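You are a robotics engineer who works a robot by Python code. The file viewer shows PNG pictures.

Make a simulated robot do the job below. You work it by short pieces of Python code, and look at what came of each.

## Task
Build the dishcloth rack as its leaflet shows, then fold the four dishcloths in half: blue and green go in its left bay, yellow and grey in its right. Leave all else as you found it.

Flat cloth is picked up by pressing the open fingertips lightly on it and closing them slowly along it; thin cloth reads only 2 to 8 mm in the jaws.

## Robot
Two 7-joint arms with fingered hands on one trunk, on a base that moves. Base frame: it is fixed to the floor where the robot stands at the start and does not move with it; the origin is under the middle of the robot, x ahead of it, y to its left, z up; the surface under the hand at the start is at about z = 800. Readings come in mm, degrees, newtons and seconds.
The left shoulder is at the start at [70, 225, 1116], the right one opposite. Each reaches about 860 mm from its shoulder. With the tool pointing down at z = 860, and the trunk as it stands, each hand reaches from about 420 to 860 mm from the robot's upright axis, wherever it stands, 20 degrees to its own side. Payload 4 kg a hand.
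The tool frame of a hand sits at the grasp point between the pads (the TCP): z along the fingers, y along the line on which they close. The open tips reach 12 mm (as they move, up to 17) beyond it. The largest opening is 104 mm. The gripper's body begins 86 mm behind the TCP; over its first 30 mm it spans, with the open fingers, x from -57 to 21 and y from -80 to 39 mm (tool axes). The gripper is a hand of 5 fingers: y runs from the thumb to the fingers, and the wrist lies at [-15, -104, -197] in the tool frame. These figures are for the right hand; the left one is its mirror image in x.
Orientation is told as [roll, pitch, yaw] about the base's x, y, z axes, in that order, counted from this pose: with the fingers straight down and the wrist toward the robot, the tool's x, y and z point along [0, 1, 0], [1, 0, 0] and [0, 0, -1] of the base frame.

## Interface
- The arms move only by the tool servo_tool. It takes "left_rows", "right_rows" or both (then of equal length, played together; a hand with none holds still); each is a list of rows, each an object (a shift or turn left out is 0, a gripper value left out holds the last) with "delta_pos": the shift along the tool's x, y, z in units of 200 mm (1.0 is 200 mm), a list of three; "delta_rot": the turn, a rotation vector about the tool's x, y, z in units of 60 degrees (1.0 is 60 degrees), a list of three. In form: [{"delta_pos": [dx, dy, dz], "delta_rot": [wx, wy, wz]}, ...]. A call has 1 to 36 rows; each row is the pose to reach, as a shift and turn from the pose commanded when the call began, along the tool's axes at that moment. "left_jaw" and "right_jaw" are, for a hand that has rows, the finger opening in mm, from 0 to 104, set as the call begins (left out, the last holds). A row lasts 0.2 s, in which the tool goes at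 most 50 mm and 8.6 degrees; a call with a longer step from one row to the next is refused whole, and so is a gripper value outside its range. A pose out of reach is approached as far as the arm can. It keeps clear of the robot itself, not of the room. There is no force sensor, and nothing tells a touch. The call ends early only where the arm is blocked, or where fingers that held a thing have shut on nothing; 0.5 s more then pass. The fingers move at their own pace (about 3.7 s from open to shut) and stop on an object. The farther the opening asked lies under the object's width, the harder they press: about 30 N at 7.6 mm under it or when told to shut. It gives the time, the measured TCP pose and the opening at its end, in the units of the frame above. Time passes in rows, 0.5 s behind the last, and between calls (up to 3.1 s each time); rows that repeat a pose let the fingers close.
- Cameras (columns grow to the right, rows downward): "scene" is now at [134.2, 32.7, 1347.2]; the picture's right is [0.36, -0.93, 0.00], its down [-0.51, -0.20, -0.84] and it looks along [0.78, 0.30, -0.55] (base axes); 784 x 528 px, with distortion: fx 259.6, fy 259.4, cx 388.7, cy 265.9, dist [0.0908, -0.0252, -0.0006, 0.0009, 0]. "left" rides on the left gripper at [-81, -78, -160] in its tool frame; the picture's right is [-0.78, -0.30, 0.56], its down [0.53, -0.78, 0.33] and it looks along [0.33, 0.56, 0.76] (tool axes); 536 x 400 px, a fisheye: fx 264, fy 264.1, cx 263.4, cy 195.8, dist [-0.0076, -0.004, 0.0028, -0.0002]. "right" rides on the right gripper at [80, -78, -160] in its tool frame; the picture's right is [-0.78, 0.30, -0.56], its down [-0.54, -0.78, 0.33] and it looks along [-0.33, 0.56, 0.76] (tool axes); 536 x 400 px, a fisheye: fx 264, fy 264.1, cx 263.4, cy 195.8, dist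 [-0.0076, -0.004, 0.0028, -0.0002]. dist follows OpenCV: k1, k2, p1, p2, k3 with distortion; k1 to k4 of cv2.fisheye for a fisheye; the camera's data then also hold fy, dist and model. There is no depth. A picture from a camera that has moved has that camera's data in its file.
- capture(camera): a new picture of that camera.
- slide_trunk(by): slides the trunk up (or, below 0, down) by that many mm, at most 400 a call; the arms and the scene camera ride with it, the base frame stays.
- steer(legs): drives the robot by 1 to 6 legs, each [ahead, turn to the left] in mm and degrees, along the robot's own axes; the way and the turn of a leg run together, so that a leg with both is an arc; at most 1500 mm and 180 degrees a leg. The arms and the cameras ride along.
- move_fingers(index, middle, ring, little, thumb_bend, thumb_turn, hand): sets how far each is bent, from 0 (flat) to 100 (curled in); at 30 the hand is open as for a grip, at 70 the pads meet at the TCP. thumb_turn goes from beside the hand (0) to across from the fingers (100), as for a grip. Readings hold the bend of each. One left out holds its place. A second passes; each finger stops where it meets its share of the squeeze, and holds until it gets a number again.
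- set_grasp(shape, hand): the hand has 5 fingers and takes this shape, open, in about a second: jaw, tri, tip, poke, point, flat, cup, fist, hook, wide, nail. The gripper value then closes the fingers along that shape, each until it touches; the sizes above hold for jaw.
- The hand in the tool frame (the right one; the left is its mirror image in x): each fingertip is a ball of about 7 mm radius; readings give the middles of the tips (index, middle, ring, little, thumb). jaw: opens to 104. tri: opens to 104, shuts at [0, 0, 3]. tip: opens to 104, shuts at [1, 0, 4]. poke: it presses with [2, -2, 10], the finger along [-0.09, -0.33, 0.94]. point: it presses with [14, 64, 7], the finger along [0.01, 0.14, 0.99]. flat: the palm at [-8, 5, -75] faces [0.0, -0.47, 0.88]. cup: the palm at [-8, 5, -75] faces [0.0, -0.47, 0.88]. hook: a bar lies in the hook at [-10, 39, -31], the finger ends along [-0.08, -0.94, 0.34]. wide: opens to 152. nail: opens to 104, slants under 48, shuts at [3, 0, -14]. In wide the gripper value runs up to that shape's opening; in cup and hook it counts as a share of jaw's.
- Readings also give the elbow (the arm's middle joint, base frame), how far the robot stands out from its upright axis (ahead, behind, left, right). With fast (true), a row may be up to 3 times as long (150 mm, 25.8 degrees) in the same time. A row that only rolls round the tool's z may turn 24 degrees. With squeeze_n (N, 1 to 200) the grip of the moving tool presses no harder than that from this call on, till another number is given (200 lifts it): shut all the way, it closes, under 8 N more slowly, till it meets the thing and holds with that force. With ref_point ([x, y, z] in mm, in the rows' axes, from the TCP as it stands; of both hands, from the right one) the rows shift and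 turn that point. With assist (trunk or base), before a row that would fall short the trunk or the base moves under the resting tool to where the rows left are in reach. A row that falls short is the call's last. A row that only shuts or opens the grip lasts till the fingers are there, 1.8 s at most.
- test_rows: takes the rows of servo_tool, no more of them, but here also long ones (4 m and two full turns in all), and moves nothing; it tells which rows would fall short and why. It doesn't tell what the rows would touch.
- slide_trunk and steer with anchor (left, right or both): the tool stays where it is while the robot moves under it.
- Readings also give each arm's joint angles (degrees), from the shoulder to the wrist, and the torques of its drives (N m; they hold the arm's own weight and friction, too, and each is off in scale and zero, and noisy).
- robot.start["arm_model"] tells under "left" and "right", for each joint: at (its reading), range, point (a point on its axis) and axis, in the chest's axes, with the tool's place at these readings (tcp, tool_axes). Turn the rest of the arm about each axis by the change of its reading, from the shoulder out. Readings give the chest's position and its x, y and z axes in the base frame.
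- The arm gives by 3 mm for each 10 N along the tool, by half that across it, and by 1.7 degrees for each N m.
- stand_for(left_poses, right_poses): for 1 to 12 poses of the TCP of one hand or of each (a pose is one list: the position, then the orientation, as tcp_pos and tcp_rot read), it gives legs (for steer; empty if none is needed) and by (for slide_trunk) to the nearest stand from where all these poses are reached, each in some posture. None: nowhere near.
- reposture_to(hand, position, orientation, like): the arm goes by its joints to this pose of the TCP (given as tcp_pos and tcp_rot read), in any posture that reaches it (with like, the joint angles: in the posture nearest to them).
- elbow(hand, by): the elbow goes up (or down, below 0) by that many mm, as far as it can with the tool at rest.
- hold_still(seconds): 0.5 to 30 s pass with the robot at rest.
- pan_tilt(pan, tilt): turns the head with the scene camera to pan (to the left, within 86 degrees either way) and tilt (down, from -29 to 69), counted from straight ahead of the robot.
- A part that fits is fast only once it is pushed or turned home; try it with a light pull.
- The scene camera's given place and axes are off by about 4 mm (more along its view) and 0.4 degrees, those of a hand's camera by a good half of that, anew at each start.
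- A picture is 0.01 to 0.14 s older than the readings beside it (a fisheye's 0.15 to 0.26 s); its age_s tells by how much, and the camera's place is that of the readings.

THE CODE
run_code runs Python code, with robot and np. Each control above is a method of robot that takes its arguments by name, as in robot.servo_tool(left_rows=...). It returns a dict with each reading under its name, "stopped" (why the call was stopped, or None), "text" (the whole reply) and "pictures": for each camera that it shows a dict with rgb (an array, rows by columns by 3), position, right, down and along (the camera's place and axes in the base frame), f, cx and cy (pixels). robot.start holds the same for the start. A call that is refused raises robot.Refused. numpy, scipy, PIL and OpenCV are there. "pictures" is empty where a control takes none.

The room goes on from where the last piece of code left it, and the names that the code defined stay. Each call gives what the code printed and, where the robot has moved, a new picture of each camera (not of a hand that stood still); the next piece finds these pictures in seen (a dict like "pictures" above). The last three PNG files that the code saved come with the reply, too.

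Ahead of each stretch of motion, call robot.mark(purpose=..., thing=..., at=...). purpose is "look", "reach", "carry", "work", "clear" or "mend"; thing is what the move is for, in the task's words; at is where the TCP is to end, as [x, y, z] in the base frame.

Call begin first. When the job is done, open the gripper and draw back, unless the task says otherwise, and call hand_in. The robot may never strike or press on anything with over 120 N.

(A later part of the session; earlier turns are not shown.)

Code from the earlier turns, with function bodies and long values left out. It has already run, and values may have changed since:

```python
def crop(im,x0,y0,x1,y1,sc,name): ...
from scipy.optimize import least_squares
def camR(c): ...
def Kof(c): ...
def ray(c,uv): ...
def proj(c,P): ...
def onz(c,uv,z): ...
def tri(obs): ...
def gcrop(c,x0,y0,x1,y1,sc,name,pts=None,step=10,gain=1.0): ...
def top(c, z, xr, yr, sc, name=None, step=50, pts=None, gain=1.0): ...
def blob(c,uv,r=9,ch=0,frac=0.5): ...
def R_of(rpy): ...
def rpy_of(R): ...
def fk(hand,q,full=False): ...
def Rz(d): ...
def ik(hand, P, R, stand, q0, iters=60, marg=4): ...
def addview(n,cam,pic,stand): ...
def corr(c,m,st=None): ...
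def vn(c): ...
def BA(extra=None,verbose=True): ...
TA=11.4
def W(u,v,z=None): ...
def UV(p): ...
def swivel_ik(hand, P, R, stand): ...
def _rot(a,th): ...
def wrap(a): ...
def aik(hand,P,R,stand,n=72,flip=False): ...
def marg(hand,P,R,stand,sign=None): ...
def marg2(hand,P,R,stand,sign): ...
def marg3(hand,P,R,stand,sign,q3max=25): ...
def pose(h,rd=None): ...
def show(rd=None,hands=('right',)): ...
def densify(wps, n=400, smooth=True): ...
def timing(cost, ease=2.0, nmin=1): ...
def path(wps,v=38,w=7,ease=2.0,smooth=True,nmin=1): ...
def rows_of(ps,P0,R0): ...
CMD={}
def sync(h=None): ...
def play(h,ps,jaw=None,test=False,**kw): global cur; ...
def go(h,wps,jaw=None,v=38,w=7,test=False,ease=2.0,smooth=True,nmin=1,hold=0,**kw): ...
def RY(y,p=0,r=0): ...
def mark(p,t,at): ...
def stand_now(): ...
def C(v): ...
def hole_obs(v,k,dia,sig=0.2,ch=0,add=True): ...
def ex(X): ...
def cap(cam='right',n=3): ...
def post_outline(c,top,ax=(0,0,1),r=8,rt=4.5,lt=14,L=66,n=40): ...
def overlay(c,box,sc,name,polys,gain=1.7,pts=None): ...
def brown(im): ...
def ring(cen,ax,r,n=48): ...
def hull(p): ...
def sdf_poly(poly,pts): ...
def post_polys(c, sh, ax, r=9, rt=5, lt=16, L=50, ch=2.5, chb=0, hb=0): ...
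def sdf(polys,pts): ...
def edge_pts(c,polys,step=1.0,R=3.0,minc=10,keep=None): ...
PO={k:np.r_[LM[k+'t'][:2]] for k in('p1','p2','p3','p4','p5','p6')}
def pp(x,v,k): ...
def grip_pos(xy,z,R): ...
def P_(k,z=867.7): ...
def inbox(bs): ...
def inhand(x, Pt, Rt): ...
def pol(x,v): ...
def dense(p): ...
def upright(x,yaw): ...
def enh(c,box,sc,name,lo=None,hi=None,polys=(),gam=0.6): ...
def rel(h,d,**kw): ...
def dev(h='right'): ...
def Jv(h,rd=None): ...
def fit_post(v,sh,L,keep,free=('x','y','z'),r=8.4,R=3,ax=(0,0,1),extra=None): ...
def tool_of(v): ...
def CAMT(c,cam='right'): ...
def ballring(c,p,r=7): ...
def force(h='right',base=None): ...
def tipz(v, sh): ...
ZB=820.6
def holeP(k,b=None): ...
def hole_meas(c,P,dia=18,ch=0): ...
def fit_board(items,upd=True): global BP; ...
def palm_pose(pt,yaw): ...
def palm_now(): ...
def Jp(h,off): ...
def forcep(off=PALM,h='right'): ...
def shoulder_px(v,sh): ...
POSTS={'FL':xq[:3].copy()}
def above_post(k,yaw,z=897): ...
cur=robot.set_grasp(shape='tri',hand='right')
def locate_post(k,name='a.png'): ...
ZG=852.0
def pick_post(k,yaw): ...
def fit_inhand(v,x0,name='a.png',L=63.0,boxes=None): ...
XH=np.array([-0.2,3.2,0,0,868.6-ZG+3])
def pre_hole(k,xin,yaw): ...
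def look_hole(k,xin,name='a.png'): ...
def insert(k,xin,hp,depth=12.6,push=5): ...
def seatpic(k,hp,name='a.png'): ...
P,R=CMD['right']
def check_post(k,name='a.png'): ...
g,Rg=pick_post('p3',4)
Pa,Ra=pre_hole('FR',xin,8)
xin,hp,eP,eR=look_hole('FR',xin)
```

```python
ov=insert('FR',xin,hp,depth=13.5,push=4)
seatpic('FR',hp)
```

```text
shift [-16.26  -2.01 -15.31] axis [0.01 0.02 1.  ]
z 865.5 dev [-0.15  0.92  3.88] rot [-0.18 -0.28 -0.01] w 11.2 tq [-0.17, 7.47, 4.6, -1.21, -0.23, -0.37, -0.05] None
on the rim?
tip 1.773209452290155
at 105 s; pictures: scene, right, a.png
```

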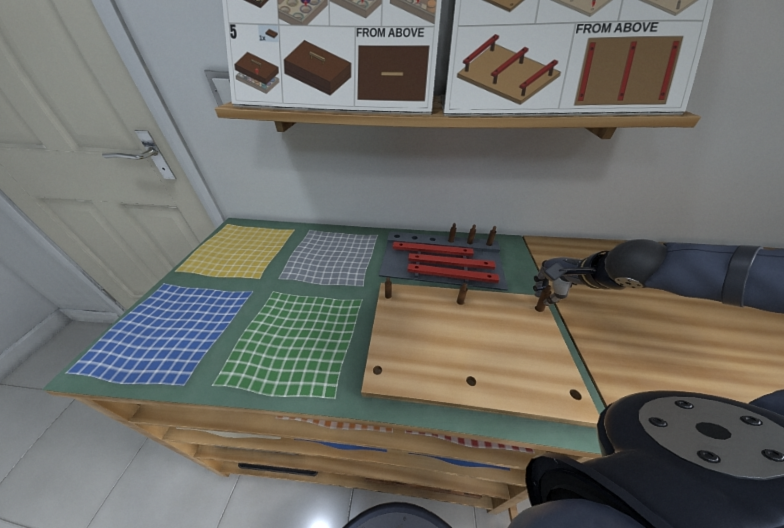

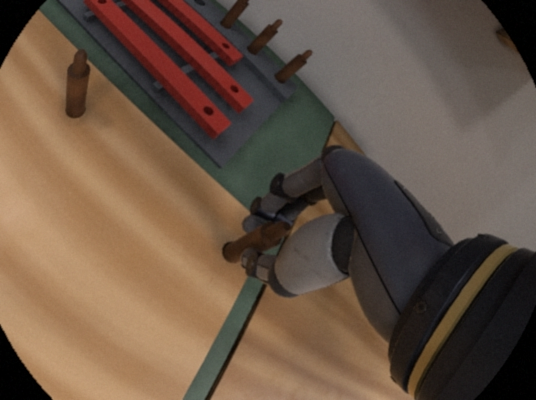

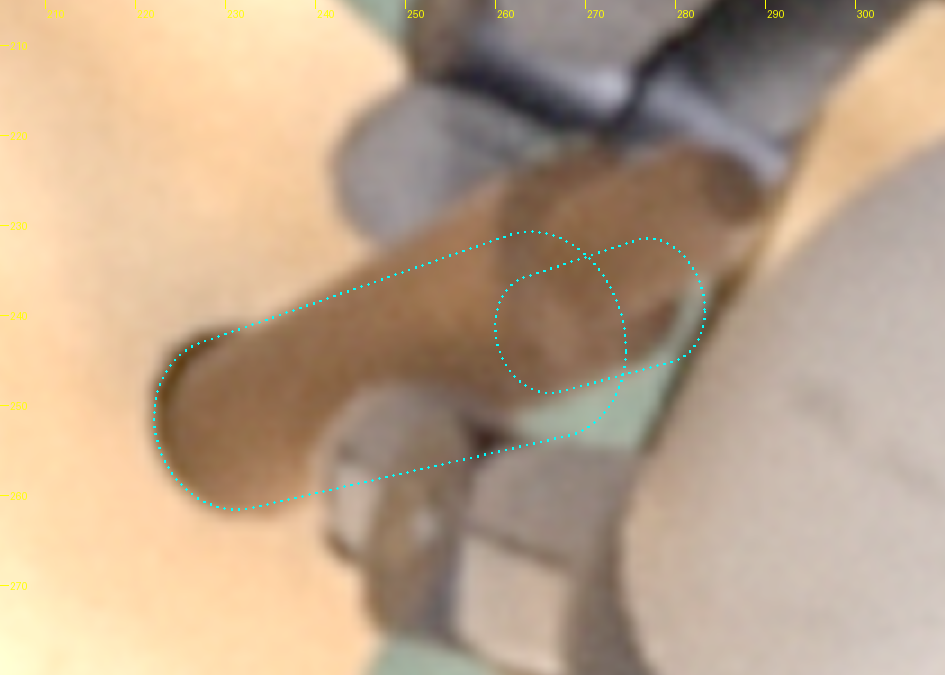

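```python
addview('T3','right',cap(n=6),1); c=C('T3')
x2=fit_inhand('T3',np.r_[XH[:2],0.02,0.05,XH[4]],name='b.png',boxes=[(231,228,243,245),(227,256,243,264),(262,238,281,256),(284,214,300,234)])
Pt,Rt=tool_of('T3'); pl=post_polys(c,*inhand(x2,Pt,Rt),8.3,4.7,17.0,63,ch=3,chb=0,hb=0)
enh(c,(212,228,252,268),24,'a.png',lo=10,hi=110,gam=1,polys=[dense(q) for q in pl]+[proj(c,ring(hp,[0,0,1],9.1))])
sh,ax=inhand(x2,Pt,Rt); print(hp-(sh-ax*63),ax)
```

```text
in hand [-0.52  2.3   0.02  0.06 19.41] tilt [1.09 3.22] sd 0.4864969645643403
[0.41 1.02 1.45] [0.02 0.08 1.  ]
at 105 s; pictures: b.png, a.png
```

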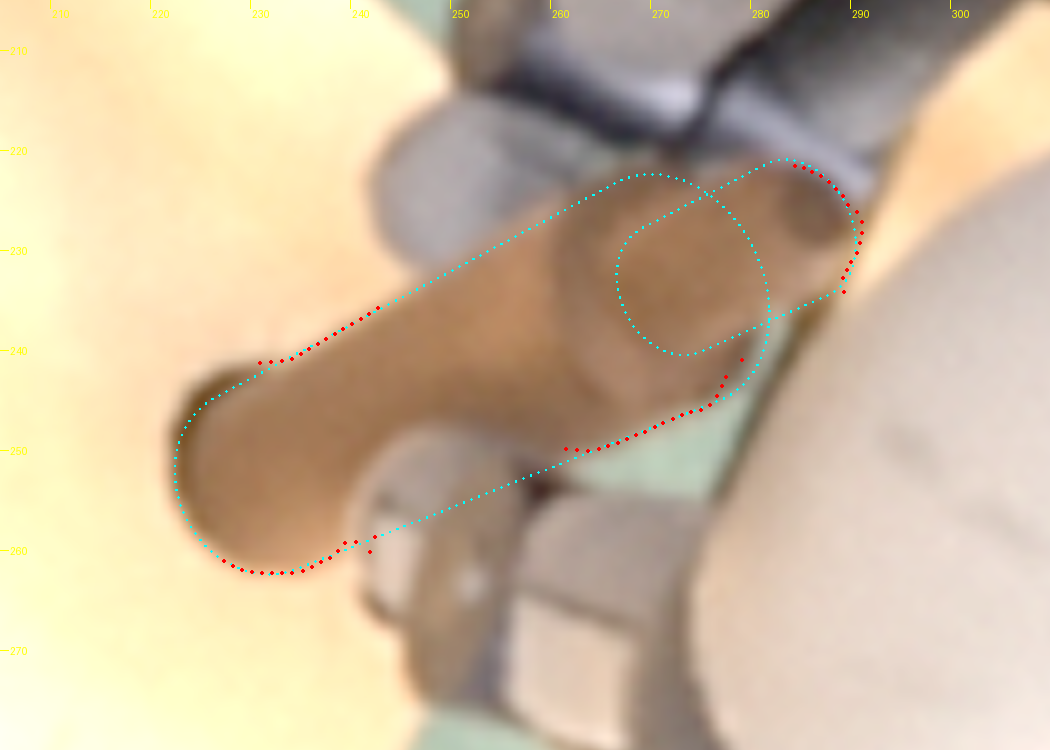

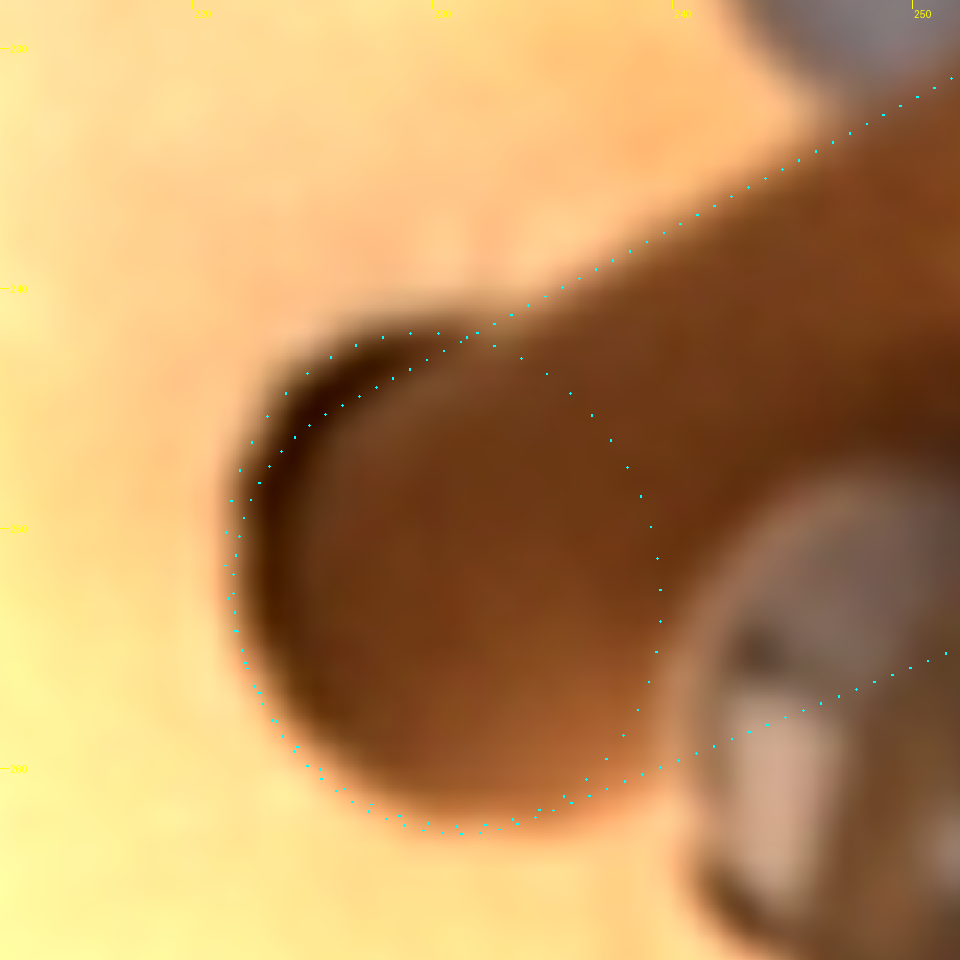

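```python
D=onz(c,np.array([230.4,251.8]),ZB)-onz(c,np.array([232.3,252.8]),ZB); print(D)
P,R=CMD['right']; zc=866.3
mark('mend','third post into the far right hole',np.r_[P[:2]+D[:2],854])
go('right',[(np.r_[P[:2],zc+1.0],R),(np.r_[P[:2]+D[:2],zc+1.5],R)],v=2.5,smooth=False,hold=1); e=dev()
def close_look(hp,xg,name='a.png'):
    addview('T3','right',cap(n=6),1); c=C('T3'); Pt,Rt=tool_of('T3')
    x2=fit_inhand('T3',np.r_[XH[:2],xg[2:4],XH[4]],name=None,boxes=[(232,228,243,245),(231,256,243,264),(262,238,281,256),(284,214,300,234)])
    pl=post_polys(c,*inhand(x2,Pt,Rt),8.3,4.7,17.0,62,ch=3,chb=0,hb=0)
    enh(c,(212,228,252,268),24,name,lo=10,hi=110,gam=1,polys=[dense(q) for q in pl]+[proj(c,ring(hp,[0,0,1],9.1))])
    sh,ax=inhand(x2,Pt,Rt); print('hole - end',hp-(sh-ax*62),'axis',ax); return x2
x2=close_look(hp,x2)
```

```text
[-0.77  1.89  0.  ]
z 868.3 dev [-0.29 -0.77  0.5 ] rot [-0.24 -0.09 -0.01] w 11.2 tq [2.1, 7.59, 7.0, -1.0, -0.46, 0.38, 0.09] None
in hand [ 0.05  1.43 -0.08  0.14 17.58] tilt [-4.72  7.78] sd 0.598160394176599
hole - end [ 7.33 -2.55 -0.82] axis [0.13 0.01 0.99]
at 106 s; pictures: scene, a.png
```

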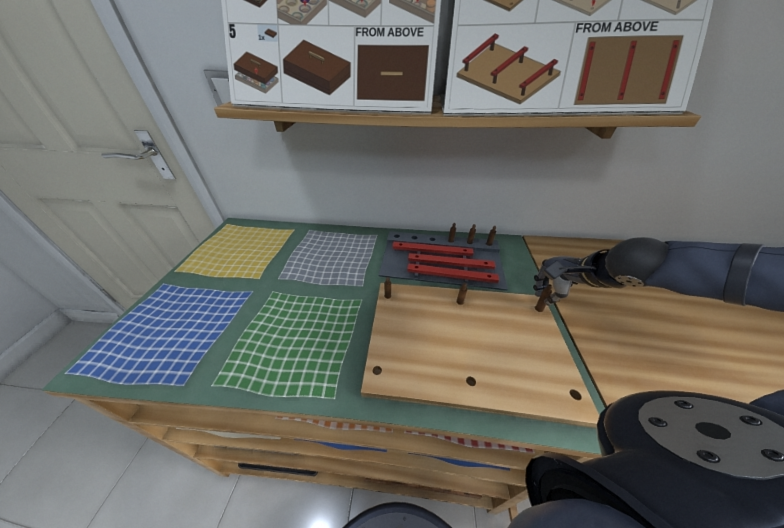

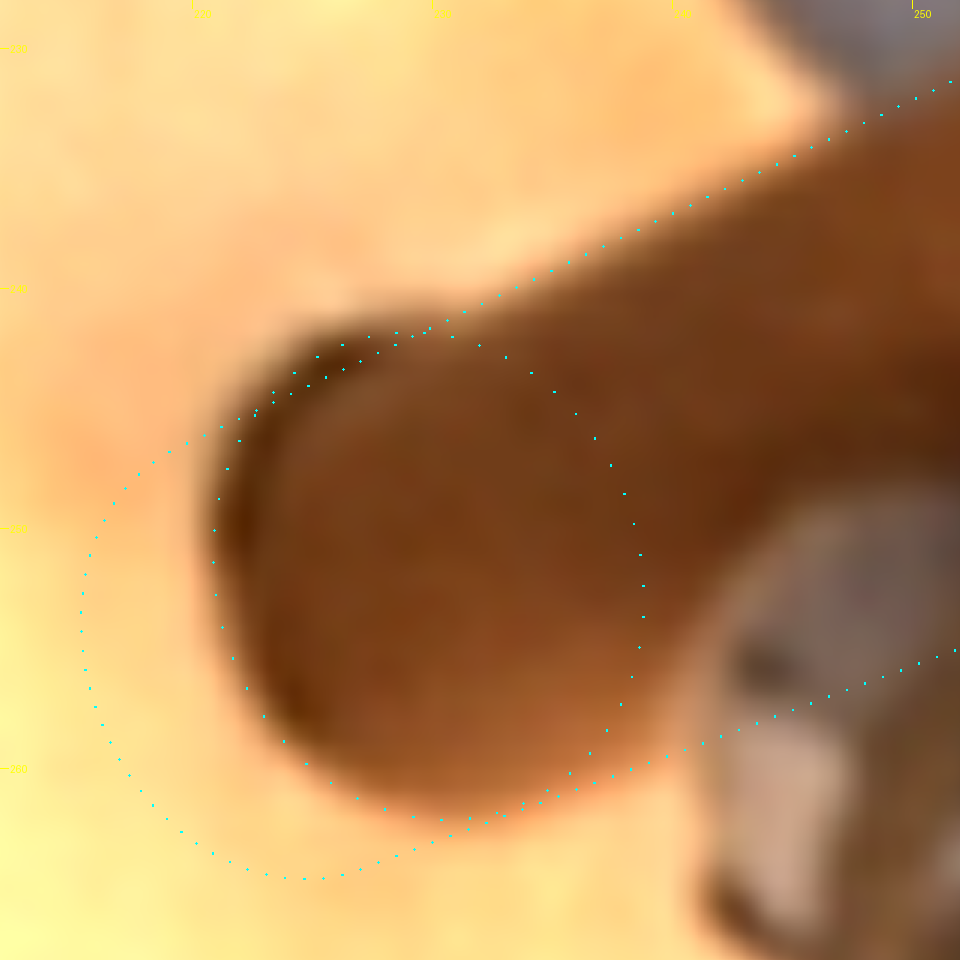

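```python
c=C('T3'); D=onz(c,np.array([229.8,251.8]),ZB)-onz(c,np.array([230.4,252.8]),ZB); print(D)
P,R=CMD['right']
go('right',[(np.r_[P[:2]+D[:2],zc+1.0],R),(np.r_[P[:2]+D[:2],zc-4],R)],v=2.0,smooth=False); e=dev()
if e[2]<1.8:
    mark('work','seat the third post',np.r_[P[:2]+D[:2],853])
    go('right',[(np.r_[P[:2]+D[:2],zc-13.5-3.5],R)],v=5); e=dev()
seatpic('FR',hp)
```

```text
[0.21 1.02 0.  ]
z 862.6 dev [-0.29 -0.69  0.3 ] rot [-0.27  0.01 -0.11] w 11.2 tq [1.3, 7.68, 6.85, -1.19, -0.5, 0.47, 0.15] None
z 853.0 dev [ 0.11 -0.69  3.7 ] rot [-0.18 -0.28 -0.01] w 11.9 tq [0.37, 6.02, 4.9, -0.01, -0.12, 0.3, 0.14] None
tip -0.31109679058035467
at 109 s; pictures: scene, right, a.png
```

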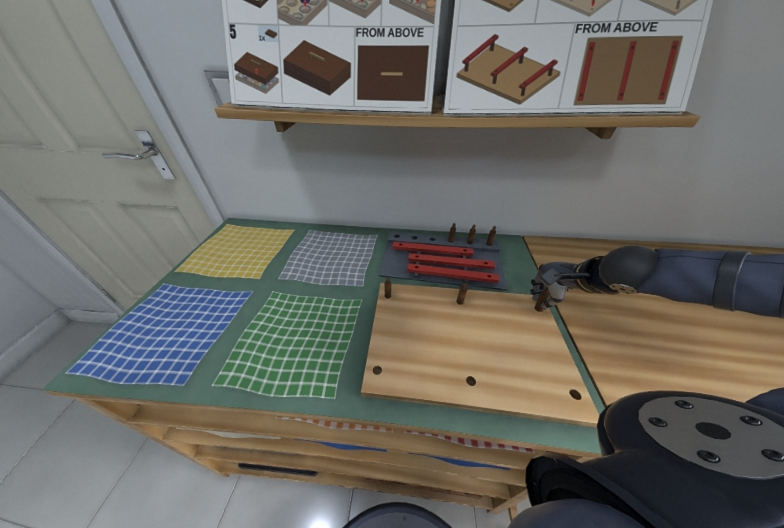

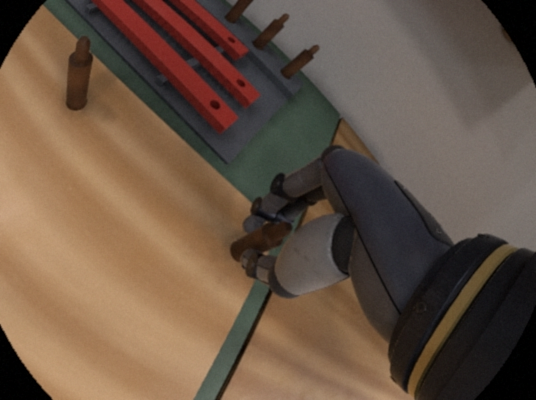

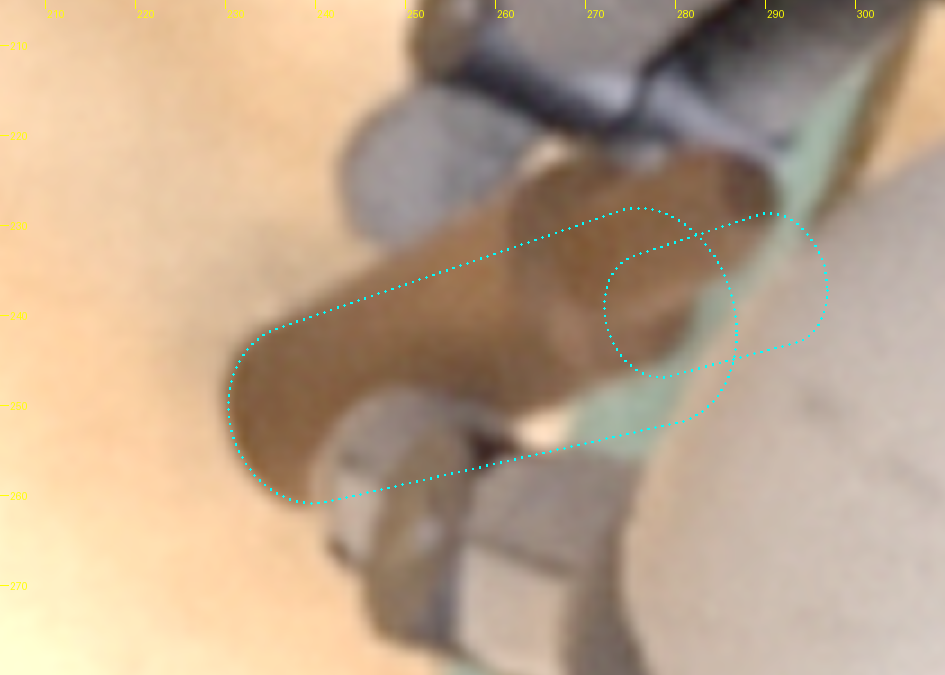

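```python
def release_post(k,lift_dir=(8,0,0),name='b.png'):
    P,R=CMD['right']; z=pose('right')[0][2]
    mark('clear','post in the %s hole'%k,np.r_[P[:2],904])
    go('right',[(np.r_[P[:2],z],R)],v=5,jaw=34,hold=3)
    go('right',[(np.r_[P[:2],885],R),(np.r_[P[:2],904]+W(*lift_dir),R)],v=22,hold=1); dev()
    check_post(k,name)
release_post('FR')
mark('reach','fourth post of the dishcloth rack',grip_pos(PO['p4'],ZG,RY(2)))
go('right',[(W(880,20,903),RY(4)),(above_post('p4',2),RY(2))],v=38,hold=2); dev()
locate_post('p4')
```

```text
z 904.8 dev [-0.84 -0.17  0.8 ] rot [-0.24 -0.09 -0.01] w 36.0 tq [0.91, 7.42, 7.38, -1.72, -0.41, 0.44, 0.06] None
FR shoulder z 871.1 off [1.21 0.31] sd 0.43
z 896.6 dev [-0.76 -0.53 -0.4 ] rot [0.1  0.02 0.2 ] w 36.0 tq [14.55, 4.83, 6.9, 2.0, -0.57, 0.73, 0.11] None
p4 moved [-0.13 -1.6 ] sd 0.38271516363824554
at 115 s; pictures: scene, right, b.png, a.png
```

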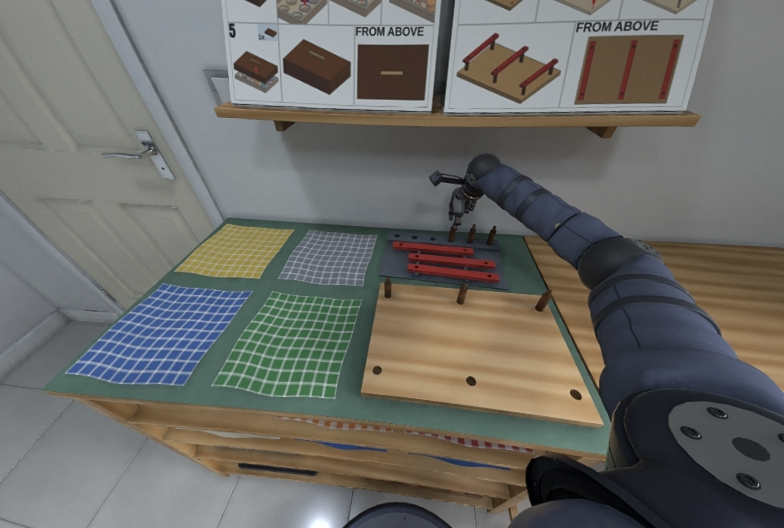

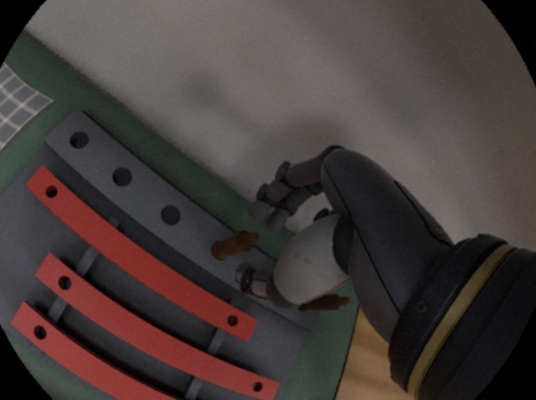

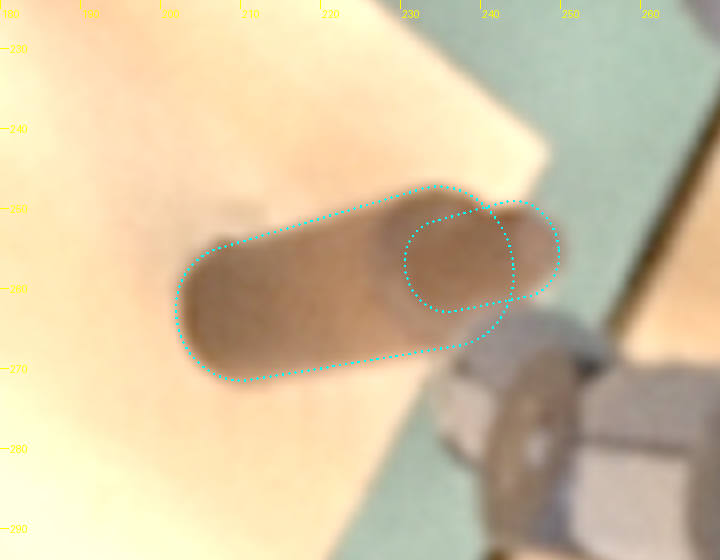

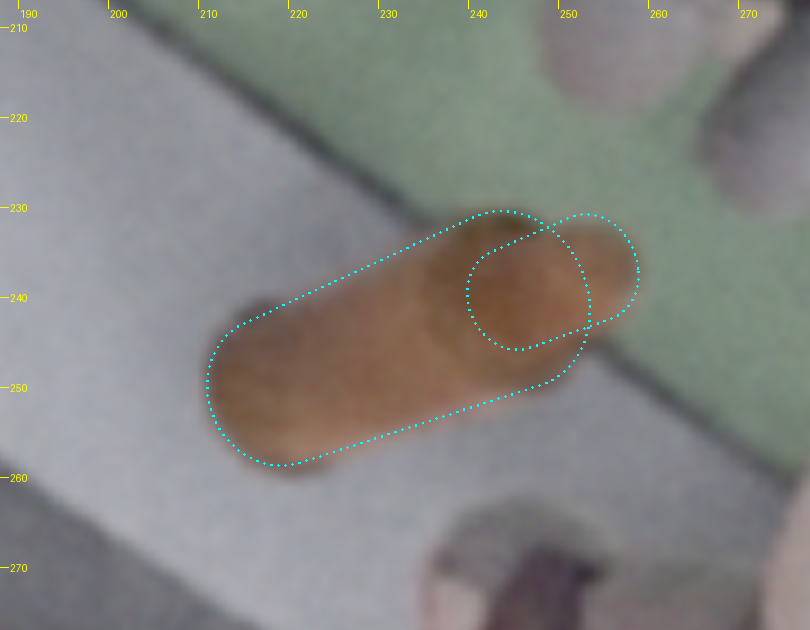

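```python
LP=63.5
def fit_inhand(v,x0,name='a.png',L=LP,boxes=None):
    c=C(v); Pt,Rt=tool_of(v); x=np.array(x0,float)
    f=lambda x:post_polys(c,*inhand(x,Pt,Rt),8.3,4.6,17.0,L,ch=3,chb=0,hb=0)
    kp=inbox(boxes or [(212,228,243,264),(262,238,281,256),(284,214,300,234)])
    for it in range(3):
        e=edge_pts(c,f(x),keep=kp,R=3)
        rr=least_squares(lambda x:np.r_[sdf(f(x),e)/0.3,(x[:5]-x0[:5])/[0.7,0.7,0.05,0.05,0.3]],x[:5],loss='soft_l1',x_scale=[1,1,.02,.02,1]); x=rr.x
    print('in hand',x,'tilt',np.degrees(x[2:4]),'sd',np.std(rr.fun[:-5])*0.3)
    if name: enh(c,(205,205,310,280),10,name,lo=0,hi=110,polys=[dense(p) for p in f(x)])
    return np.r_[x,L]
def look_hole(k,xin,name='a.png'):
    addview('T','right',cap(n=4),1); c=C('T')
    x=fit_inhand('T',np.r_[XH[:2],xin[2:4],XH[4]],name=None)
    p,d=hole_meas(c,holeP(k)); print('hole',k,(p-holeP(k))[:2],'d %.1f'%d)
    Pt,Rt=tool_of('T')
    pl=post_polys(c,*inhand(x,Pt,Rt),8.3,4.6,17.0,LP,ch=3)
    if name: enh(c,(190,205,305,295),9,name,lo=0,hi=140,polys=[dense(q) for q in pl]+[proj(c,ring(p,[0,0,1],9))])
    return x,p,Pt-CMD['right'][0],Rt@CMD['right'][1].T
g,Rg=pick_post('p4',2)
mark('carry','fourth post to the near left hole of the board',np.r_[holeP('NL')[:2],854])
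go('right',[(g+[0,0,38],Rg)],v=16); print('grip',cur['right_grip_width'],[cur['right_fingertips'][i] for i in(0,1,4)])
addview('T','right',cap(n=3),1); xin=fit_inhand('T',XH,name=None)
Pa,Ra=pre_hole('NL',xin,92)
wp=[(W(900,140,898),RY(12)),(W(735,195,902),RY(48)),(W(600,265,893),RY(80)),(Pa,Ra)]
t=go('right',wp,test=True)
if t['text'].startswith('every'):
    go('right',wp,v=36,hold=2); dev(); show()
    xin,hp,eP,eR=look_hole('NL',xin)
```

```text
grip 12.6 [[9.2, 13.4, 3.6], [-9.7, 12.0, 2.9], [-0.3, -11.1, 0.7]]
grip 14.0 [[8.3, 12.1, 3.8], [-9.0, 12.4, 3.0], [-0.5, -11.5, 1.8]]
in hand [-0.51  3.37  0.01  0.03 19.78] tilt [0.4  1.64] sd 0.37784098672551253
every row is in reach
right fingertips at the last pose, as now bent (base frame): [[453.0, 406.0, 878.0], [470.0, 411.0, 879.0], [491.0, 397.0, 947.0], [502.0, 399.0, 952.0], [467.0, 385.0, 879.0]]
z 881.0 dev [-0.73 -0.78 -0.22] rot [ 0.04  0.11 -0.09] w 14.8 tq [9.0, 3.89, 6.53, 0.91, -0.05, 0.87, 0.06] None
right uv [533.12 296.98 881.  ] rot [ 0.5 -1.7 91.9] w 14.8 q [ 55.  58. -60. 137.  69. -64.  12.]
t 122.3 stopped None
in hand [ 0.83  1.85  0.    0.03 22.4 ] tilt [0.16 1.55] sd 0.36682606917309213
hole NL [0.63 1.27] d 18.1
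at 122 s; pictures: scene, right, a.png
```

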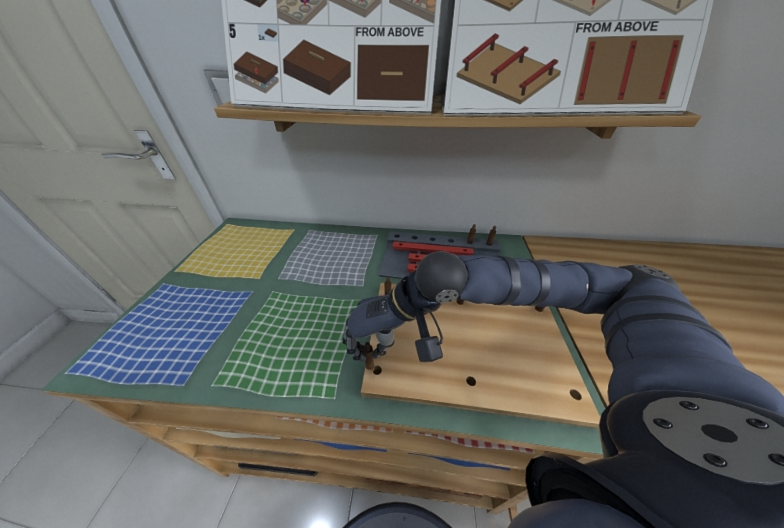

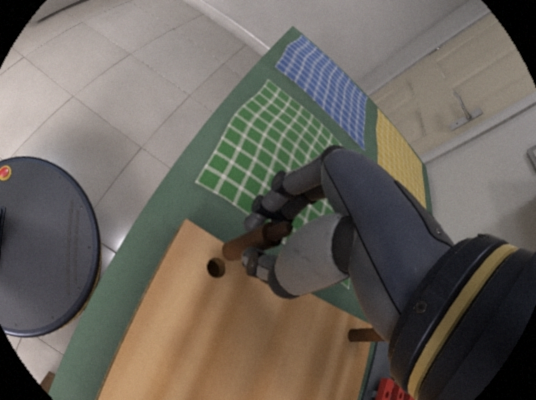

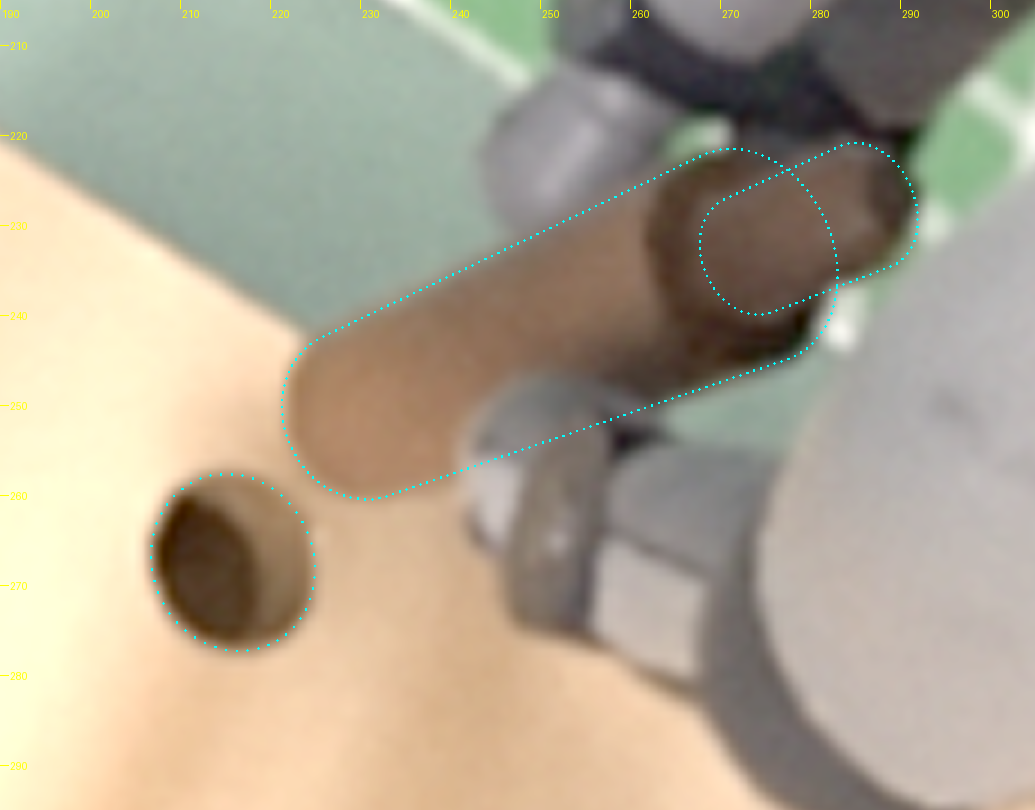

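```python
LP=63.3; XH=np.array([-0.3,3.0,0,0,18.5])
def fit_inhand(v,x0,name='a.png',L=LP,boxes=None):
    c=C(v); Pt,Rt=tool_of(v); y=np.r_[x0[:4],8.4,0]; y0=y.copy()
    X=lambda y:np.r_[y[:4],XH[4]]
    def f(y):
        sh,ax=inhand(X(y),Pt,Rt); return post_polys(c,sh,ax,y[4],4.6+(y[4]-8.3),17.3+(y[4]-8.3),L+(y[4]-8.3),ch=3)
    kp=inbox(boxes or [(212,228,243,264),(262,238,281,256),(284,214,300,234)])
    for it in range(3):
        e=edge_pts(c,f(y),keep=kp,R=3)
        rr=least_squares(lambda y:np.r_[sdf(f(y),e)/0.3,(y-y0)/[1,1,0.05,0.05,0.4,1]],y,loss='soft_l1',x_scale=[1,1,.02,.02,1,1]); y=rr.x
    print('in hand',y[:2],'tilt',np.degrees(y[2:4]),'r %.2f'%y[4],'sd %.2f'%(np.std(rr.fun[:-6])*0.3))
    if name: enh(c,(205,205,310,280),10,name,lo=0,hi=110,polys=[dense(p) for p in f(y)])
    return np.r_[X(y),L]
xin=fit_inhand('T',XH)
ov=insert('NL',xin,hp,depth=13.2,push=4)
seatpic('NL',hp,'b.png')
```

```text
in hand [-0.85  3.78] tilt [0.38 1.59] r 8.72 sd 0.36
shift [  1.35 -15.87 -12.97] axis [ 0. -0.  1.]
z 864.5 dev [-0.38 -0.21  0.25] rot [ 0.04  0.11 -0.19] w 13.7 tq [8.21, 3.69, 6.32, 1.28, -0.16, 0.75, 0.12] None
z 853.0 dev [-0.68 -0.01  1.95] rot [ 0.23  0.16 -0.19] w 14.0 tq [7.69, 4.33, 4.73, 1.36, -0.18, 0.25, 0.05] None
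depth reached 15.249966625769048
tip -0.3686189202995723
at 126 s; pictures: scene, right, a.png, b.png
```

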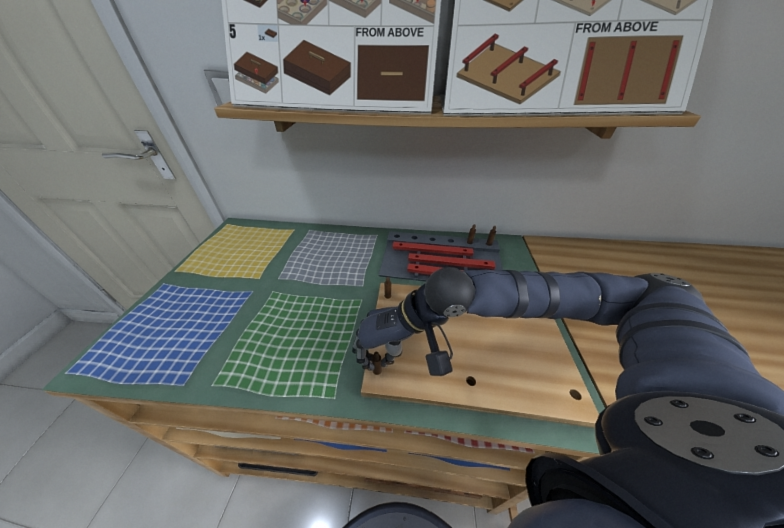

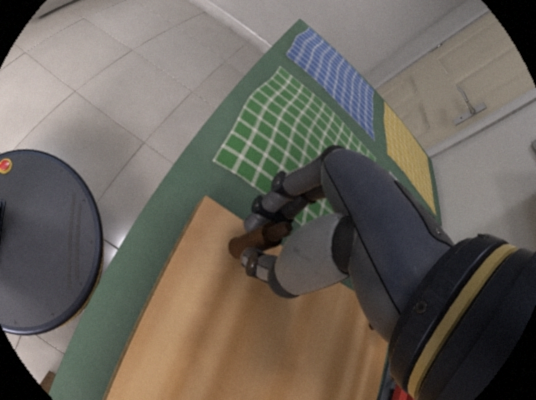

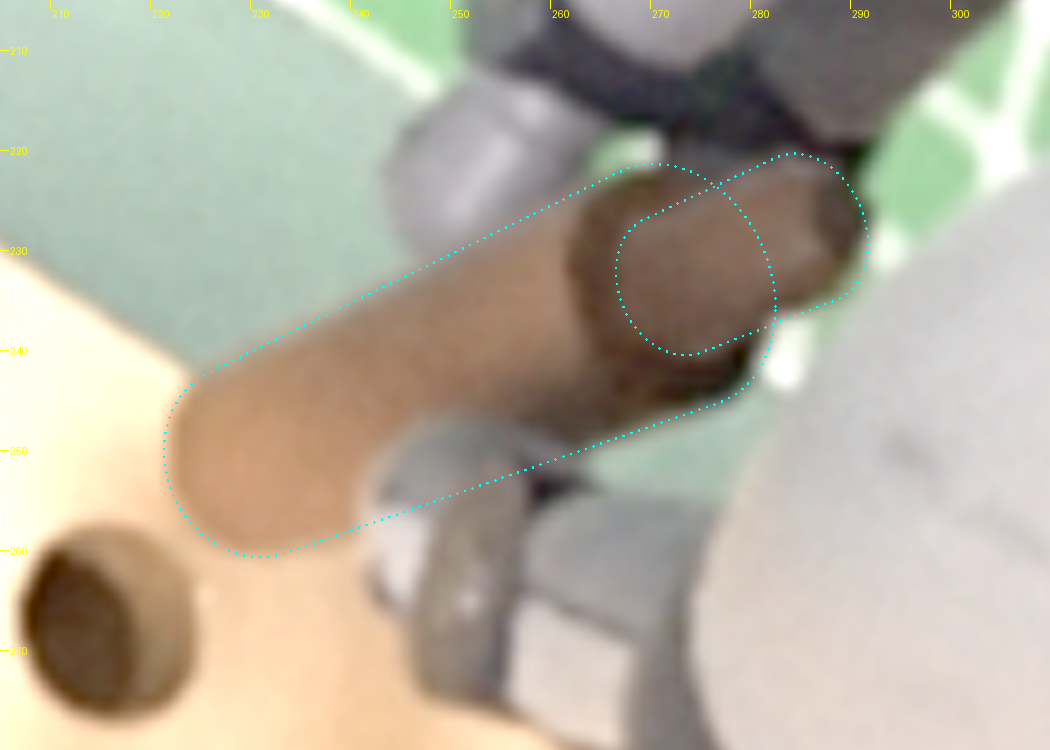

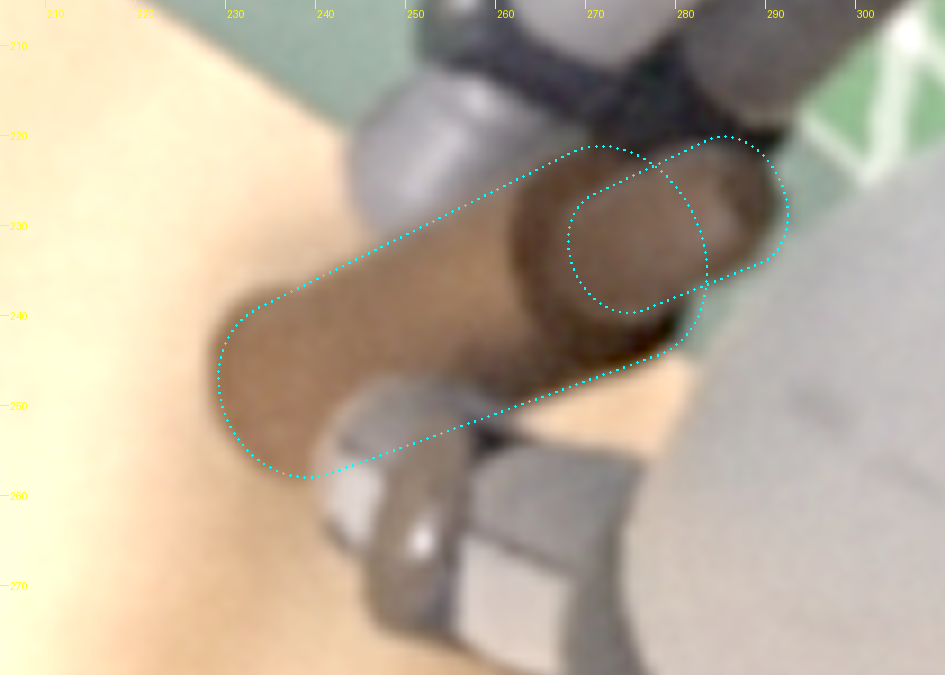

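```python
release_post('NL',lift_dir=(12,4,0))
def marg4(hand,P,R,stand,sign=-1):
    Q,m,E=aik(hand,P,R,stand,n=48)
    if len(m)==0: return -999,None
    ok=(np.sign(Q[:,5])==sign)&(Q[:,1]<120)&(E[:,2]<150)&((Q[:,2]<0) if hand=='right' else (Q[:,2]>0))
    m=np.where(ok,m,-99); i=m.argmax(); return m[i],Q[i]
T={'p5':(995,41,852,(-10,0)),'p6':(993,-19,852,(-10,0)),'NM':(531,97,904,(60,75,90,100)),'NR':(530,-88,904,(30,60,90)),
'r1':(838,110,818,(-5,)),'r3':(945,163,818,(-3,)),'RL':(632,281,910,(90,)),'RM':(631,96,910,(90,)),'RR':(630,-89,910,(90,))}
sx,sy,_,_=stand_now()
print('        '+' '.join(f'{k:>8}' for k in T))
for dz in (0,50,100):
    for hd in (10,13,16,20,25):
        st=(sx,sy,TA+hd,1116+dz); out=[]
        for k,(u_,v_,z,ys) in T.items():
            m,y=max((marg4('right',W(u_,v_,z),RY(y),st)[0],y) for y in ys)
            out.append(f'{int(m)}/{y}' if m>-50 else '-')
        print(f'{dz:3d} {hd:3d} '+' '.join(f'{o:>8}' for o in out))
```

```text
z 904.2 dev [-0.25 -0.6   0.2 ] rot [ 0.04  0.11 -0.19] w 33.1 tq [9.74, 3.36, 6.29, 0.63, -0.14, 0.68, 0.12] None
NL shoulder z 871.9 off [ 0.19 -0.02] sd 0.39
              p5       p6       NM       NR       r1       r3       RL       RM       RR
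  0  10     21/0   26/-10   13/100    20/90    49/-5    37/-3    41/90    30/90    39/90
  0  13     32/0   34/-10   11/100    18/90    47/-5    44/-3    38/90    28/90    35/90
  0  16     39/0   41/-10    8/100    17/90    46/-5    50/-3    35/90    25/90    36/90
  0  20   47/-10   48/-10    6/100    16/90    46/-5    54/-3    31/90    23/90    34/90
  0  25   54/-10   55/-10    3/100        -    43/-5    53/-3    27/90    20/90    33/90
 50  10        -   17/-10   14/100    21/90    50/-5    34/-3    41/90    31/90    40/90
 50  13     25/0   29/-10   12/100    20/90    50/-5    41/-3    39/90    29/90    39/90
 50  16     34/0   36/-10   10/100    19/90    50/-5    47/-3    36/90    26/90    37/90
 50  20   43/-10   44/-10    7/100    18/90    50/-5    54/-3    32/90    24/90    35/90
 50  25   51/-10   51/-10    4/100        -    47/-5    58/-3    28/90    21/90    34/90
100  10        -        -   17/100    24/90    54/-5    21/-3    44/90    34/90    43/90
100  13        -   16/-10   15/100    22/90    54/-5    32/-3    41/90    31/90    41/90
100  16     25/0   28/-10   13/100    22/90    54/-5    39/-3    38/90    29/90    39/90
100  20   36/-10   37/-10   10/100    21/90    54/-5    47/-3    34/90    26/90    36/90
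100  25   45/-10   45/-10    8/100    20/90    52/-5    55/-3    30/90    23/90    36/90
at 128 s; pictures: scene, right, b.png
```

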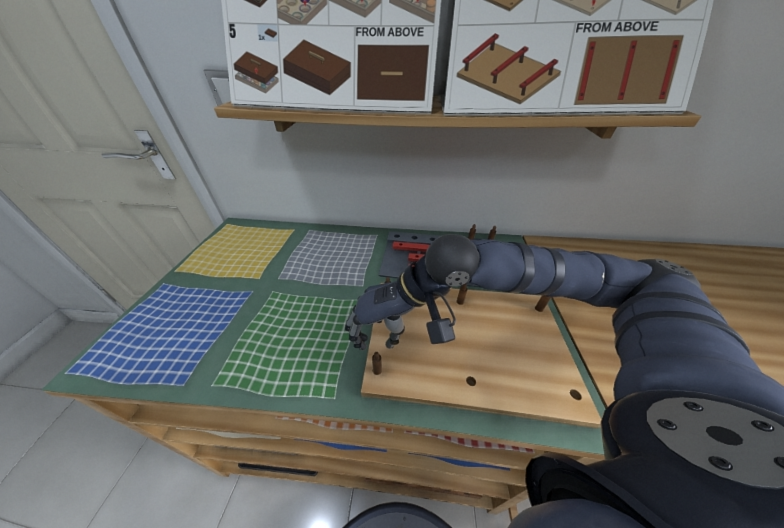

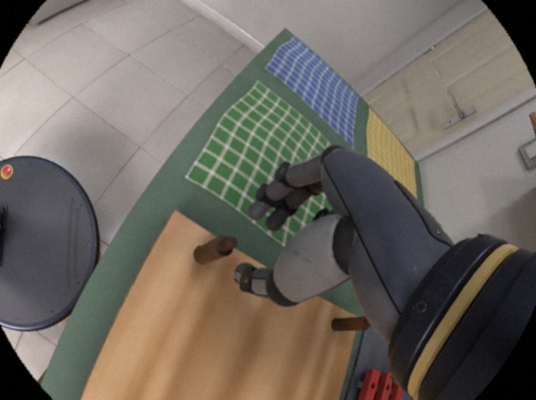

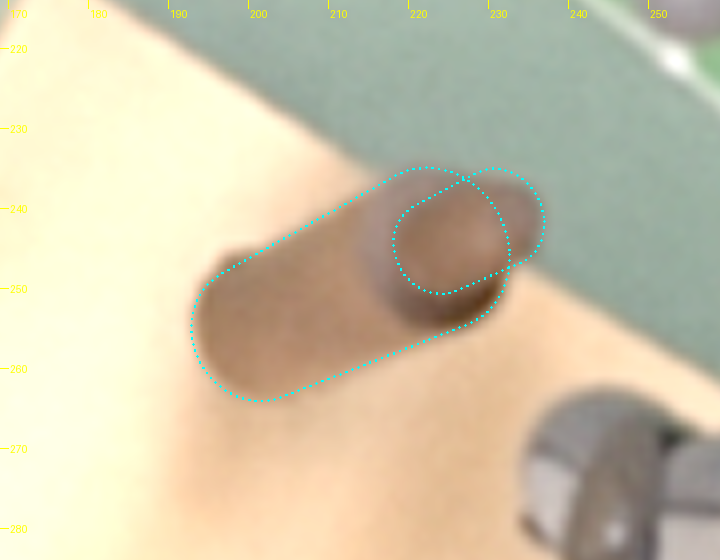

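```python
mark('reach','fifth post of the dishcloth rack',grip_pos(PO['p5'],ZG,RY(-3)))
cur=robot.steer(legs=[[0,-17.3]]); sync(); print(cur['stopped'],stand_now(),UV(stand_now()[:2])); show()
cur=robot.pan_tilt(pan=-12,tilt=44)
wp=[(W(720,110,915),RY(35)),(W(900,60,901),RY(3)),(above_post('p5',-3),RY(-3))]
t=go('right',wp+[(grip_pos(PO['p5'],ZG,RY(-3)),RY(-3))],test=True)
if t['text'].startswith('every'):
    go('right',wp,v=38,hold=2); dev(); show(); locate_post('p5')
```

```text
None (110.6, 224.6, np.float64(24.373777751372337), 1116.8) [152.81 198.31   0.  ]
right uv [551.6  162.99 904.1 ] rot [ 0.5 -1.7 74.2] w 33.1 q [ 57.  61. -57. 137.  76. -65.  10.]
t 130.0 stopped None
every row is in reach
right fingertips at the last pose, as now bent (base frame): [[986.0, 249.0, 848.0], [989.0, 232.0, 848.0], [960.0, 211.0, 907.0], [961.0, 200.0, 914.0], [939.0, 233.0, 849.0]]
z 896.8 dev [ 0.27 -0.8  -0.2 ] rot [ 0.15  0.33 -0.1 ] w 33.1 tq [19.38, 1.34, 4.77, 3.22, -0.41, 0.79, 0.13] None
right uv [985.55  41.52 896.8 ] rot [ 0.2  0.3 -3.1] w 33.1 q [ 77.  27. -57.  42.  45. -66.  28.]
t 134.6 stopped None
p5 moved [-1.53 -0.92] sd 0.38068380517722455
at 136 s; pictures: scene, right, left, a.png
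```

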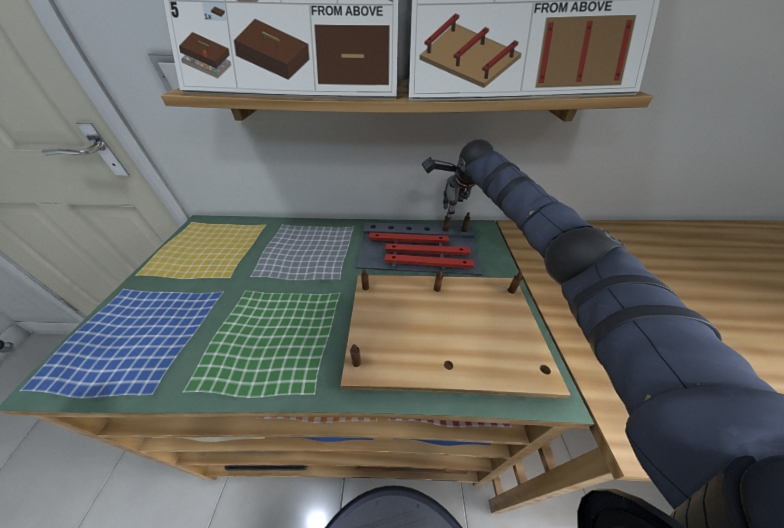

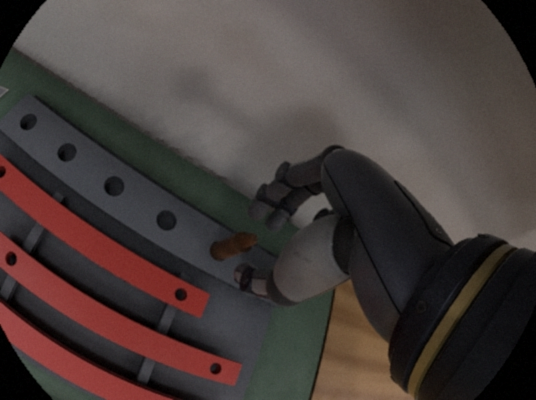

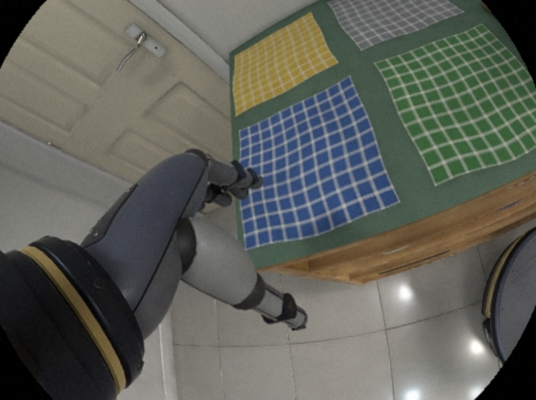

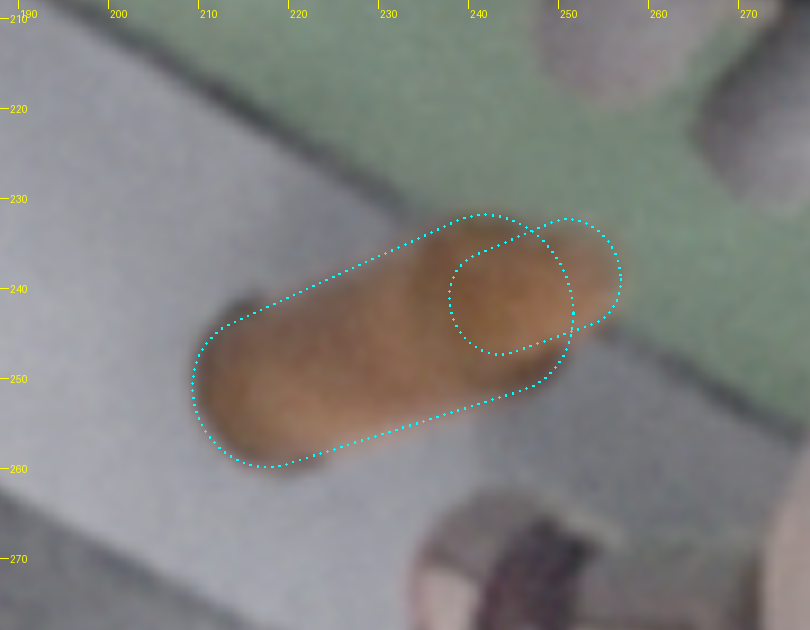

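```python
g,Rg=pick_post('p5',-3)
mark('carry','fifth post to the near middle hole of the board',np.r_[holeP('NM')[:2],854])
go('right',[(g+[0,0,38],Rg)],v=16); print('grip',cur['right_grip_width'],[cur['right_fingertips'][i] for i in(0,1,4)])
addview('T','right',cap(n=3),1); xin=fit_inhand('T',XH,name=None)
Pa,Ra=pre_hole('NM',xin,98)
wp=[(W(900,20,899),RY(8)),(W(735,8,904),RY(52)),(W(600,75,894),RY(88)),(Pa,Ra)]
t=go('right',wp+[(Pa+Rz(TA+98)@[-17,3,-32],Ra),(Pa+Rz(TA+98)@[-17,3,22],Ra)],test=True)
if t['text'].startswith('every'):
    go('right',wp,v=36,hold=2); dev(); show()
    xin,hp,eP,eR=look_hole('NM',xin)
```

```text
grip 12.6 [[9.3, 14.9, 4.5], [-11.4, 12.0, 2.2], [1.4, -8.6, 0.4]]
grip 13.3 [[9.1, 13.1, 3.5], [-10.8, 11.9, 2.7], [-0.6, -10.4, 1.9]]
in hand [-0.36  4.69] tilt [0.9  1.47] r 8.48 sd 0.63
every row is in reach
right fingertips at the last pose, as now bent (base frame): [[489.0, 206.0, 902.0], [508.0, 212.0, 901.0], [529.0, 200.0, 970.0], [540.0, 203.0, 974.0], [506.0, 187.0, 902.0]]
z 882.3 dev [-0.07 -0.79  0.02] rot [ 0.28 -0.11  0.11] w 13.3 tq [7.71, 5.73, 6.36, 0.74, 0.5, 0.72, 0.05] None
right uv [531.57 110.72 882.3 ] rot [ 0.7 -1.7 98.1] w 13.3 q [ 49.  70. -53. 132.  98. -64. -31.]
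t 143.7 stopped None
in hand [-0.44  4.72] tilt [1.03 1.25] r 8.67 sd 0.48
hole NM [0.07 1.08] d 18.4
at 144 s; pictures: scene, right, a.png
```

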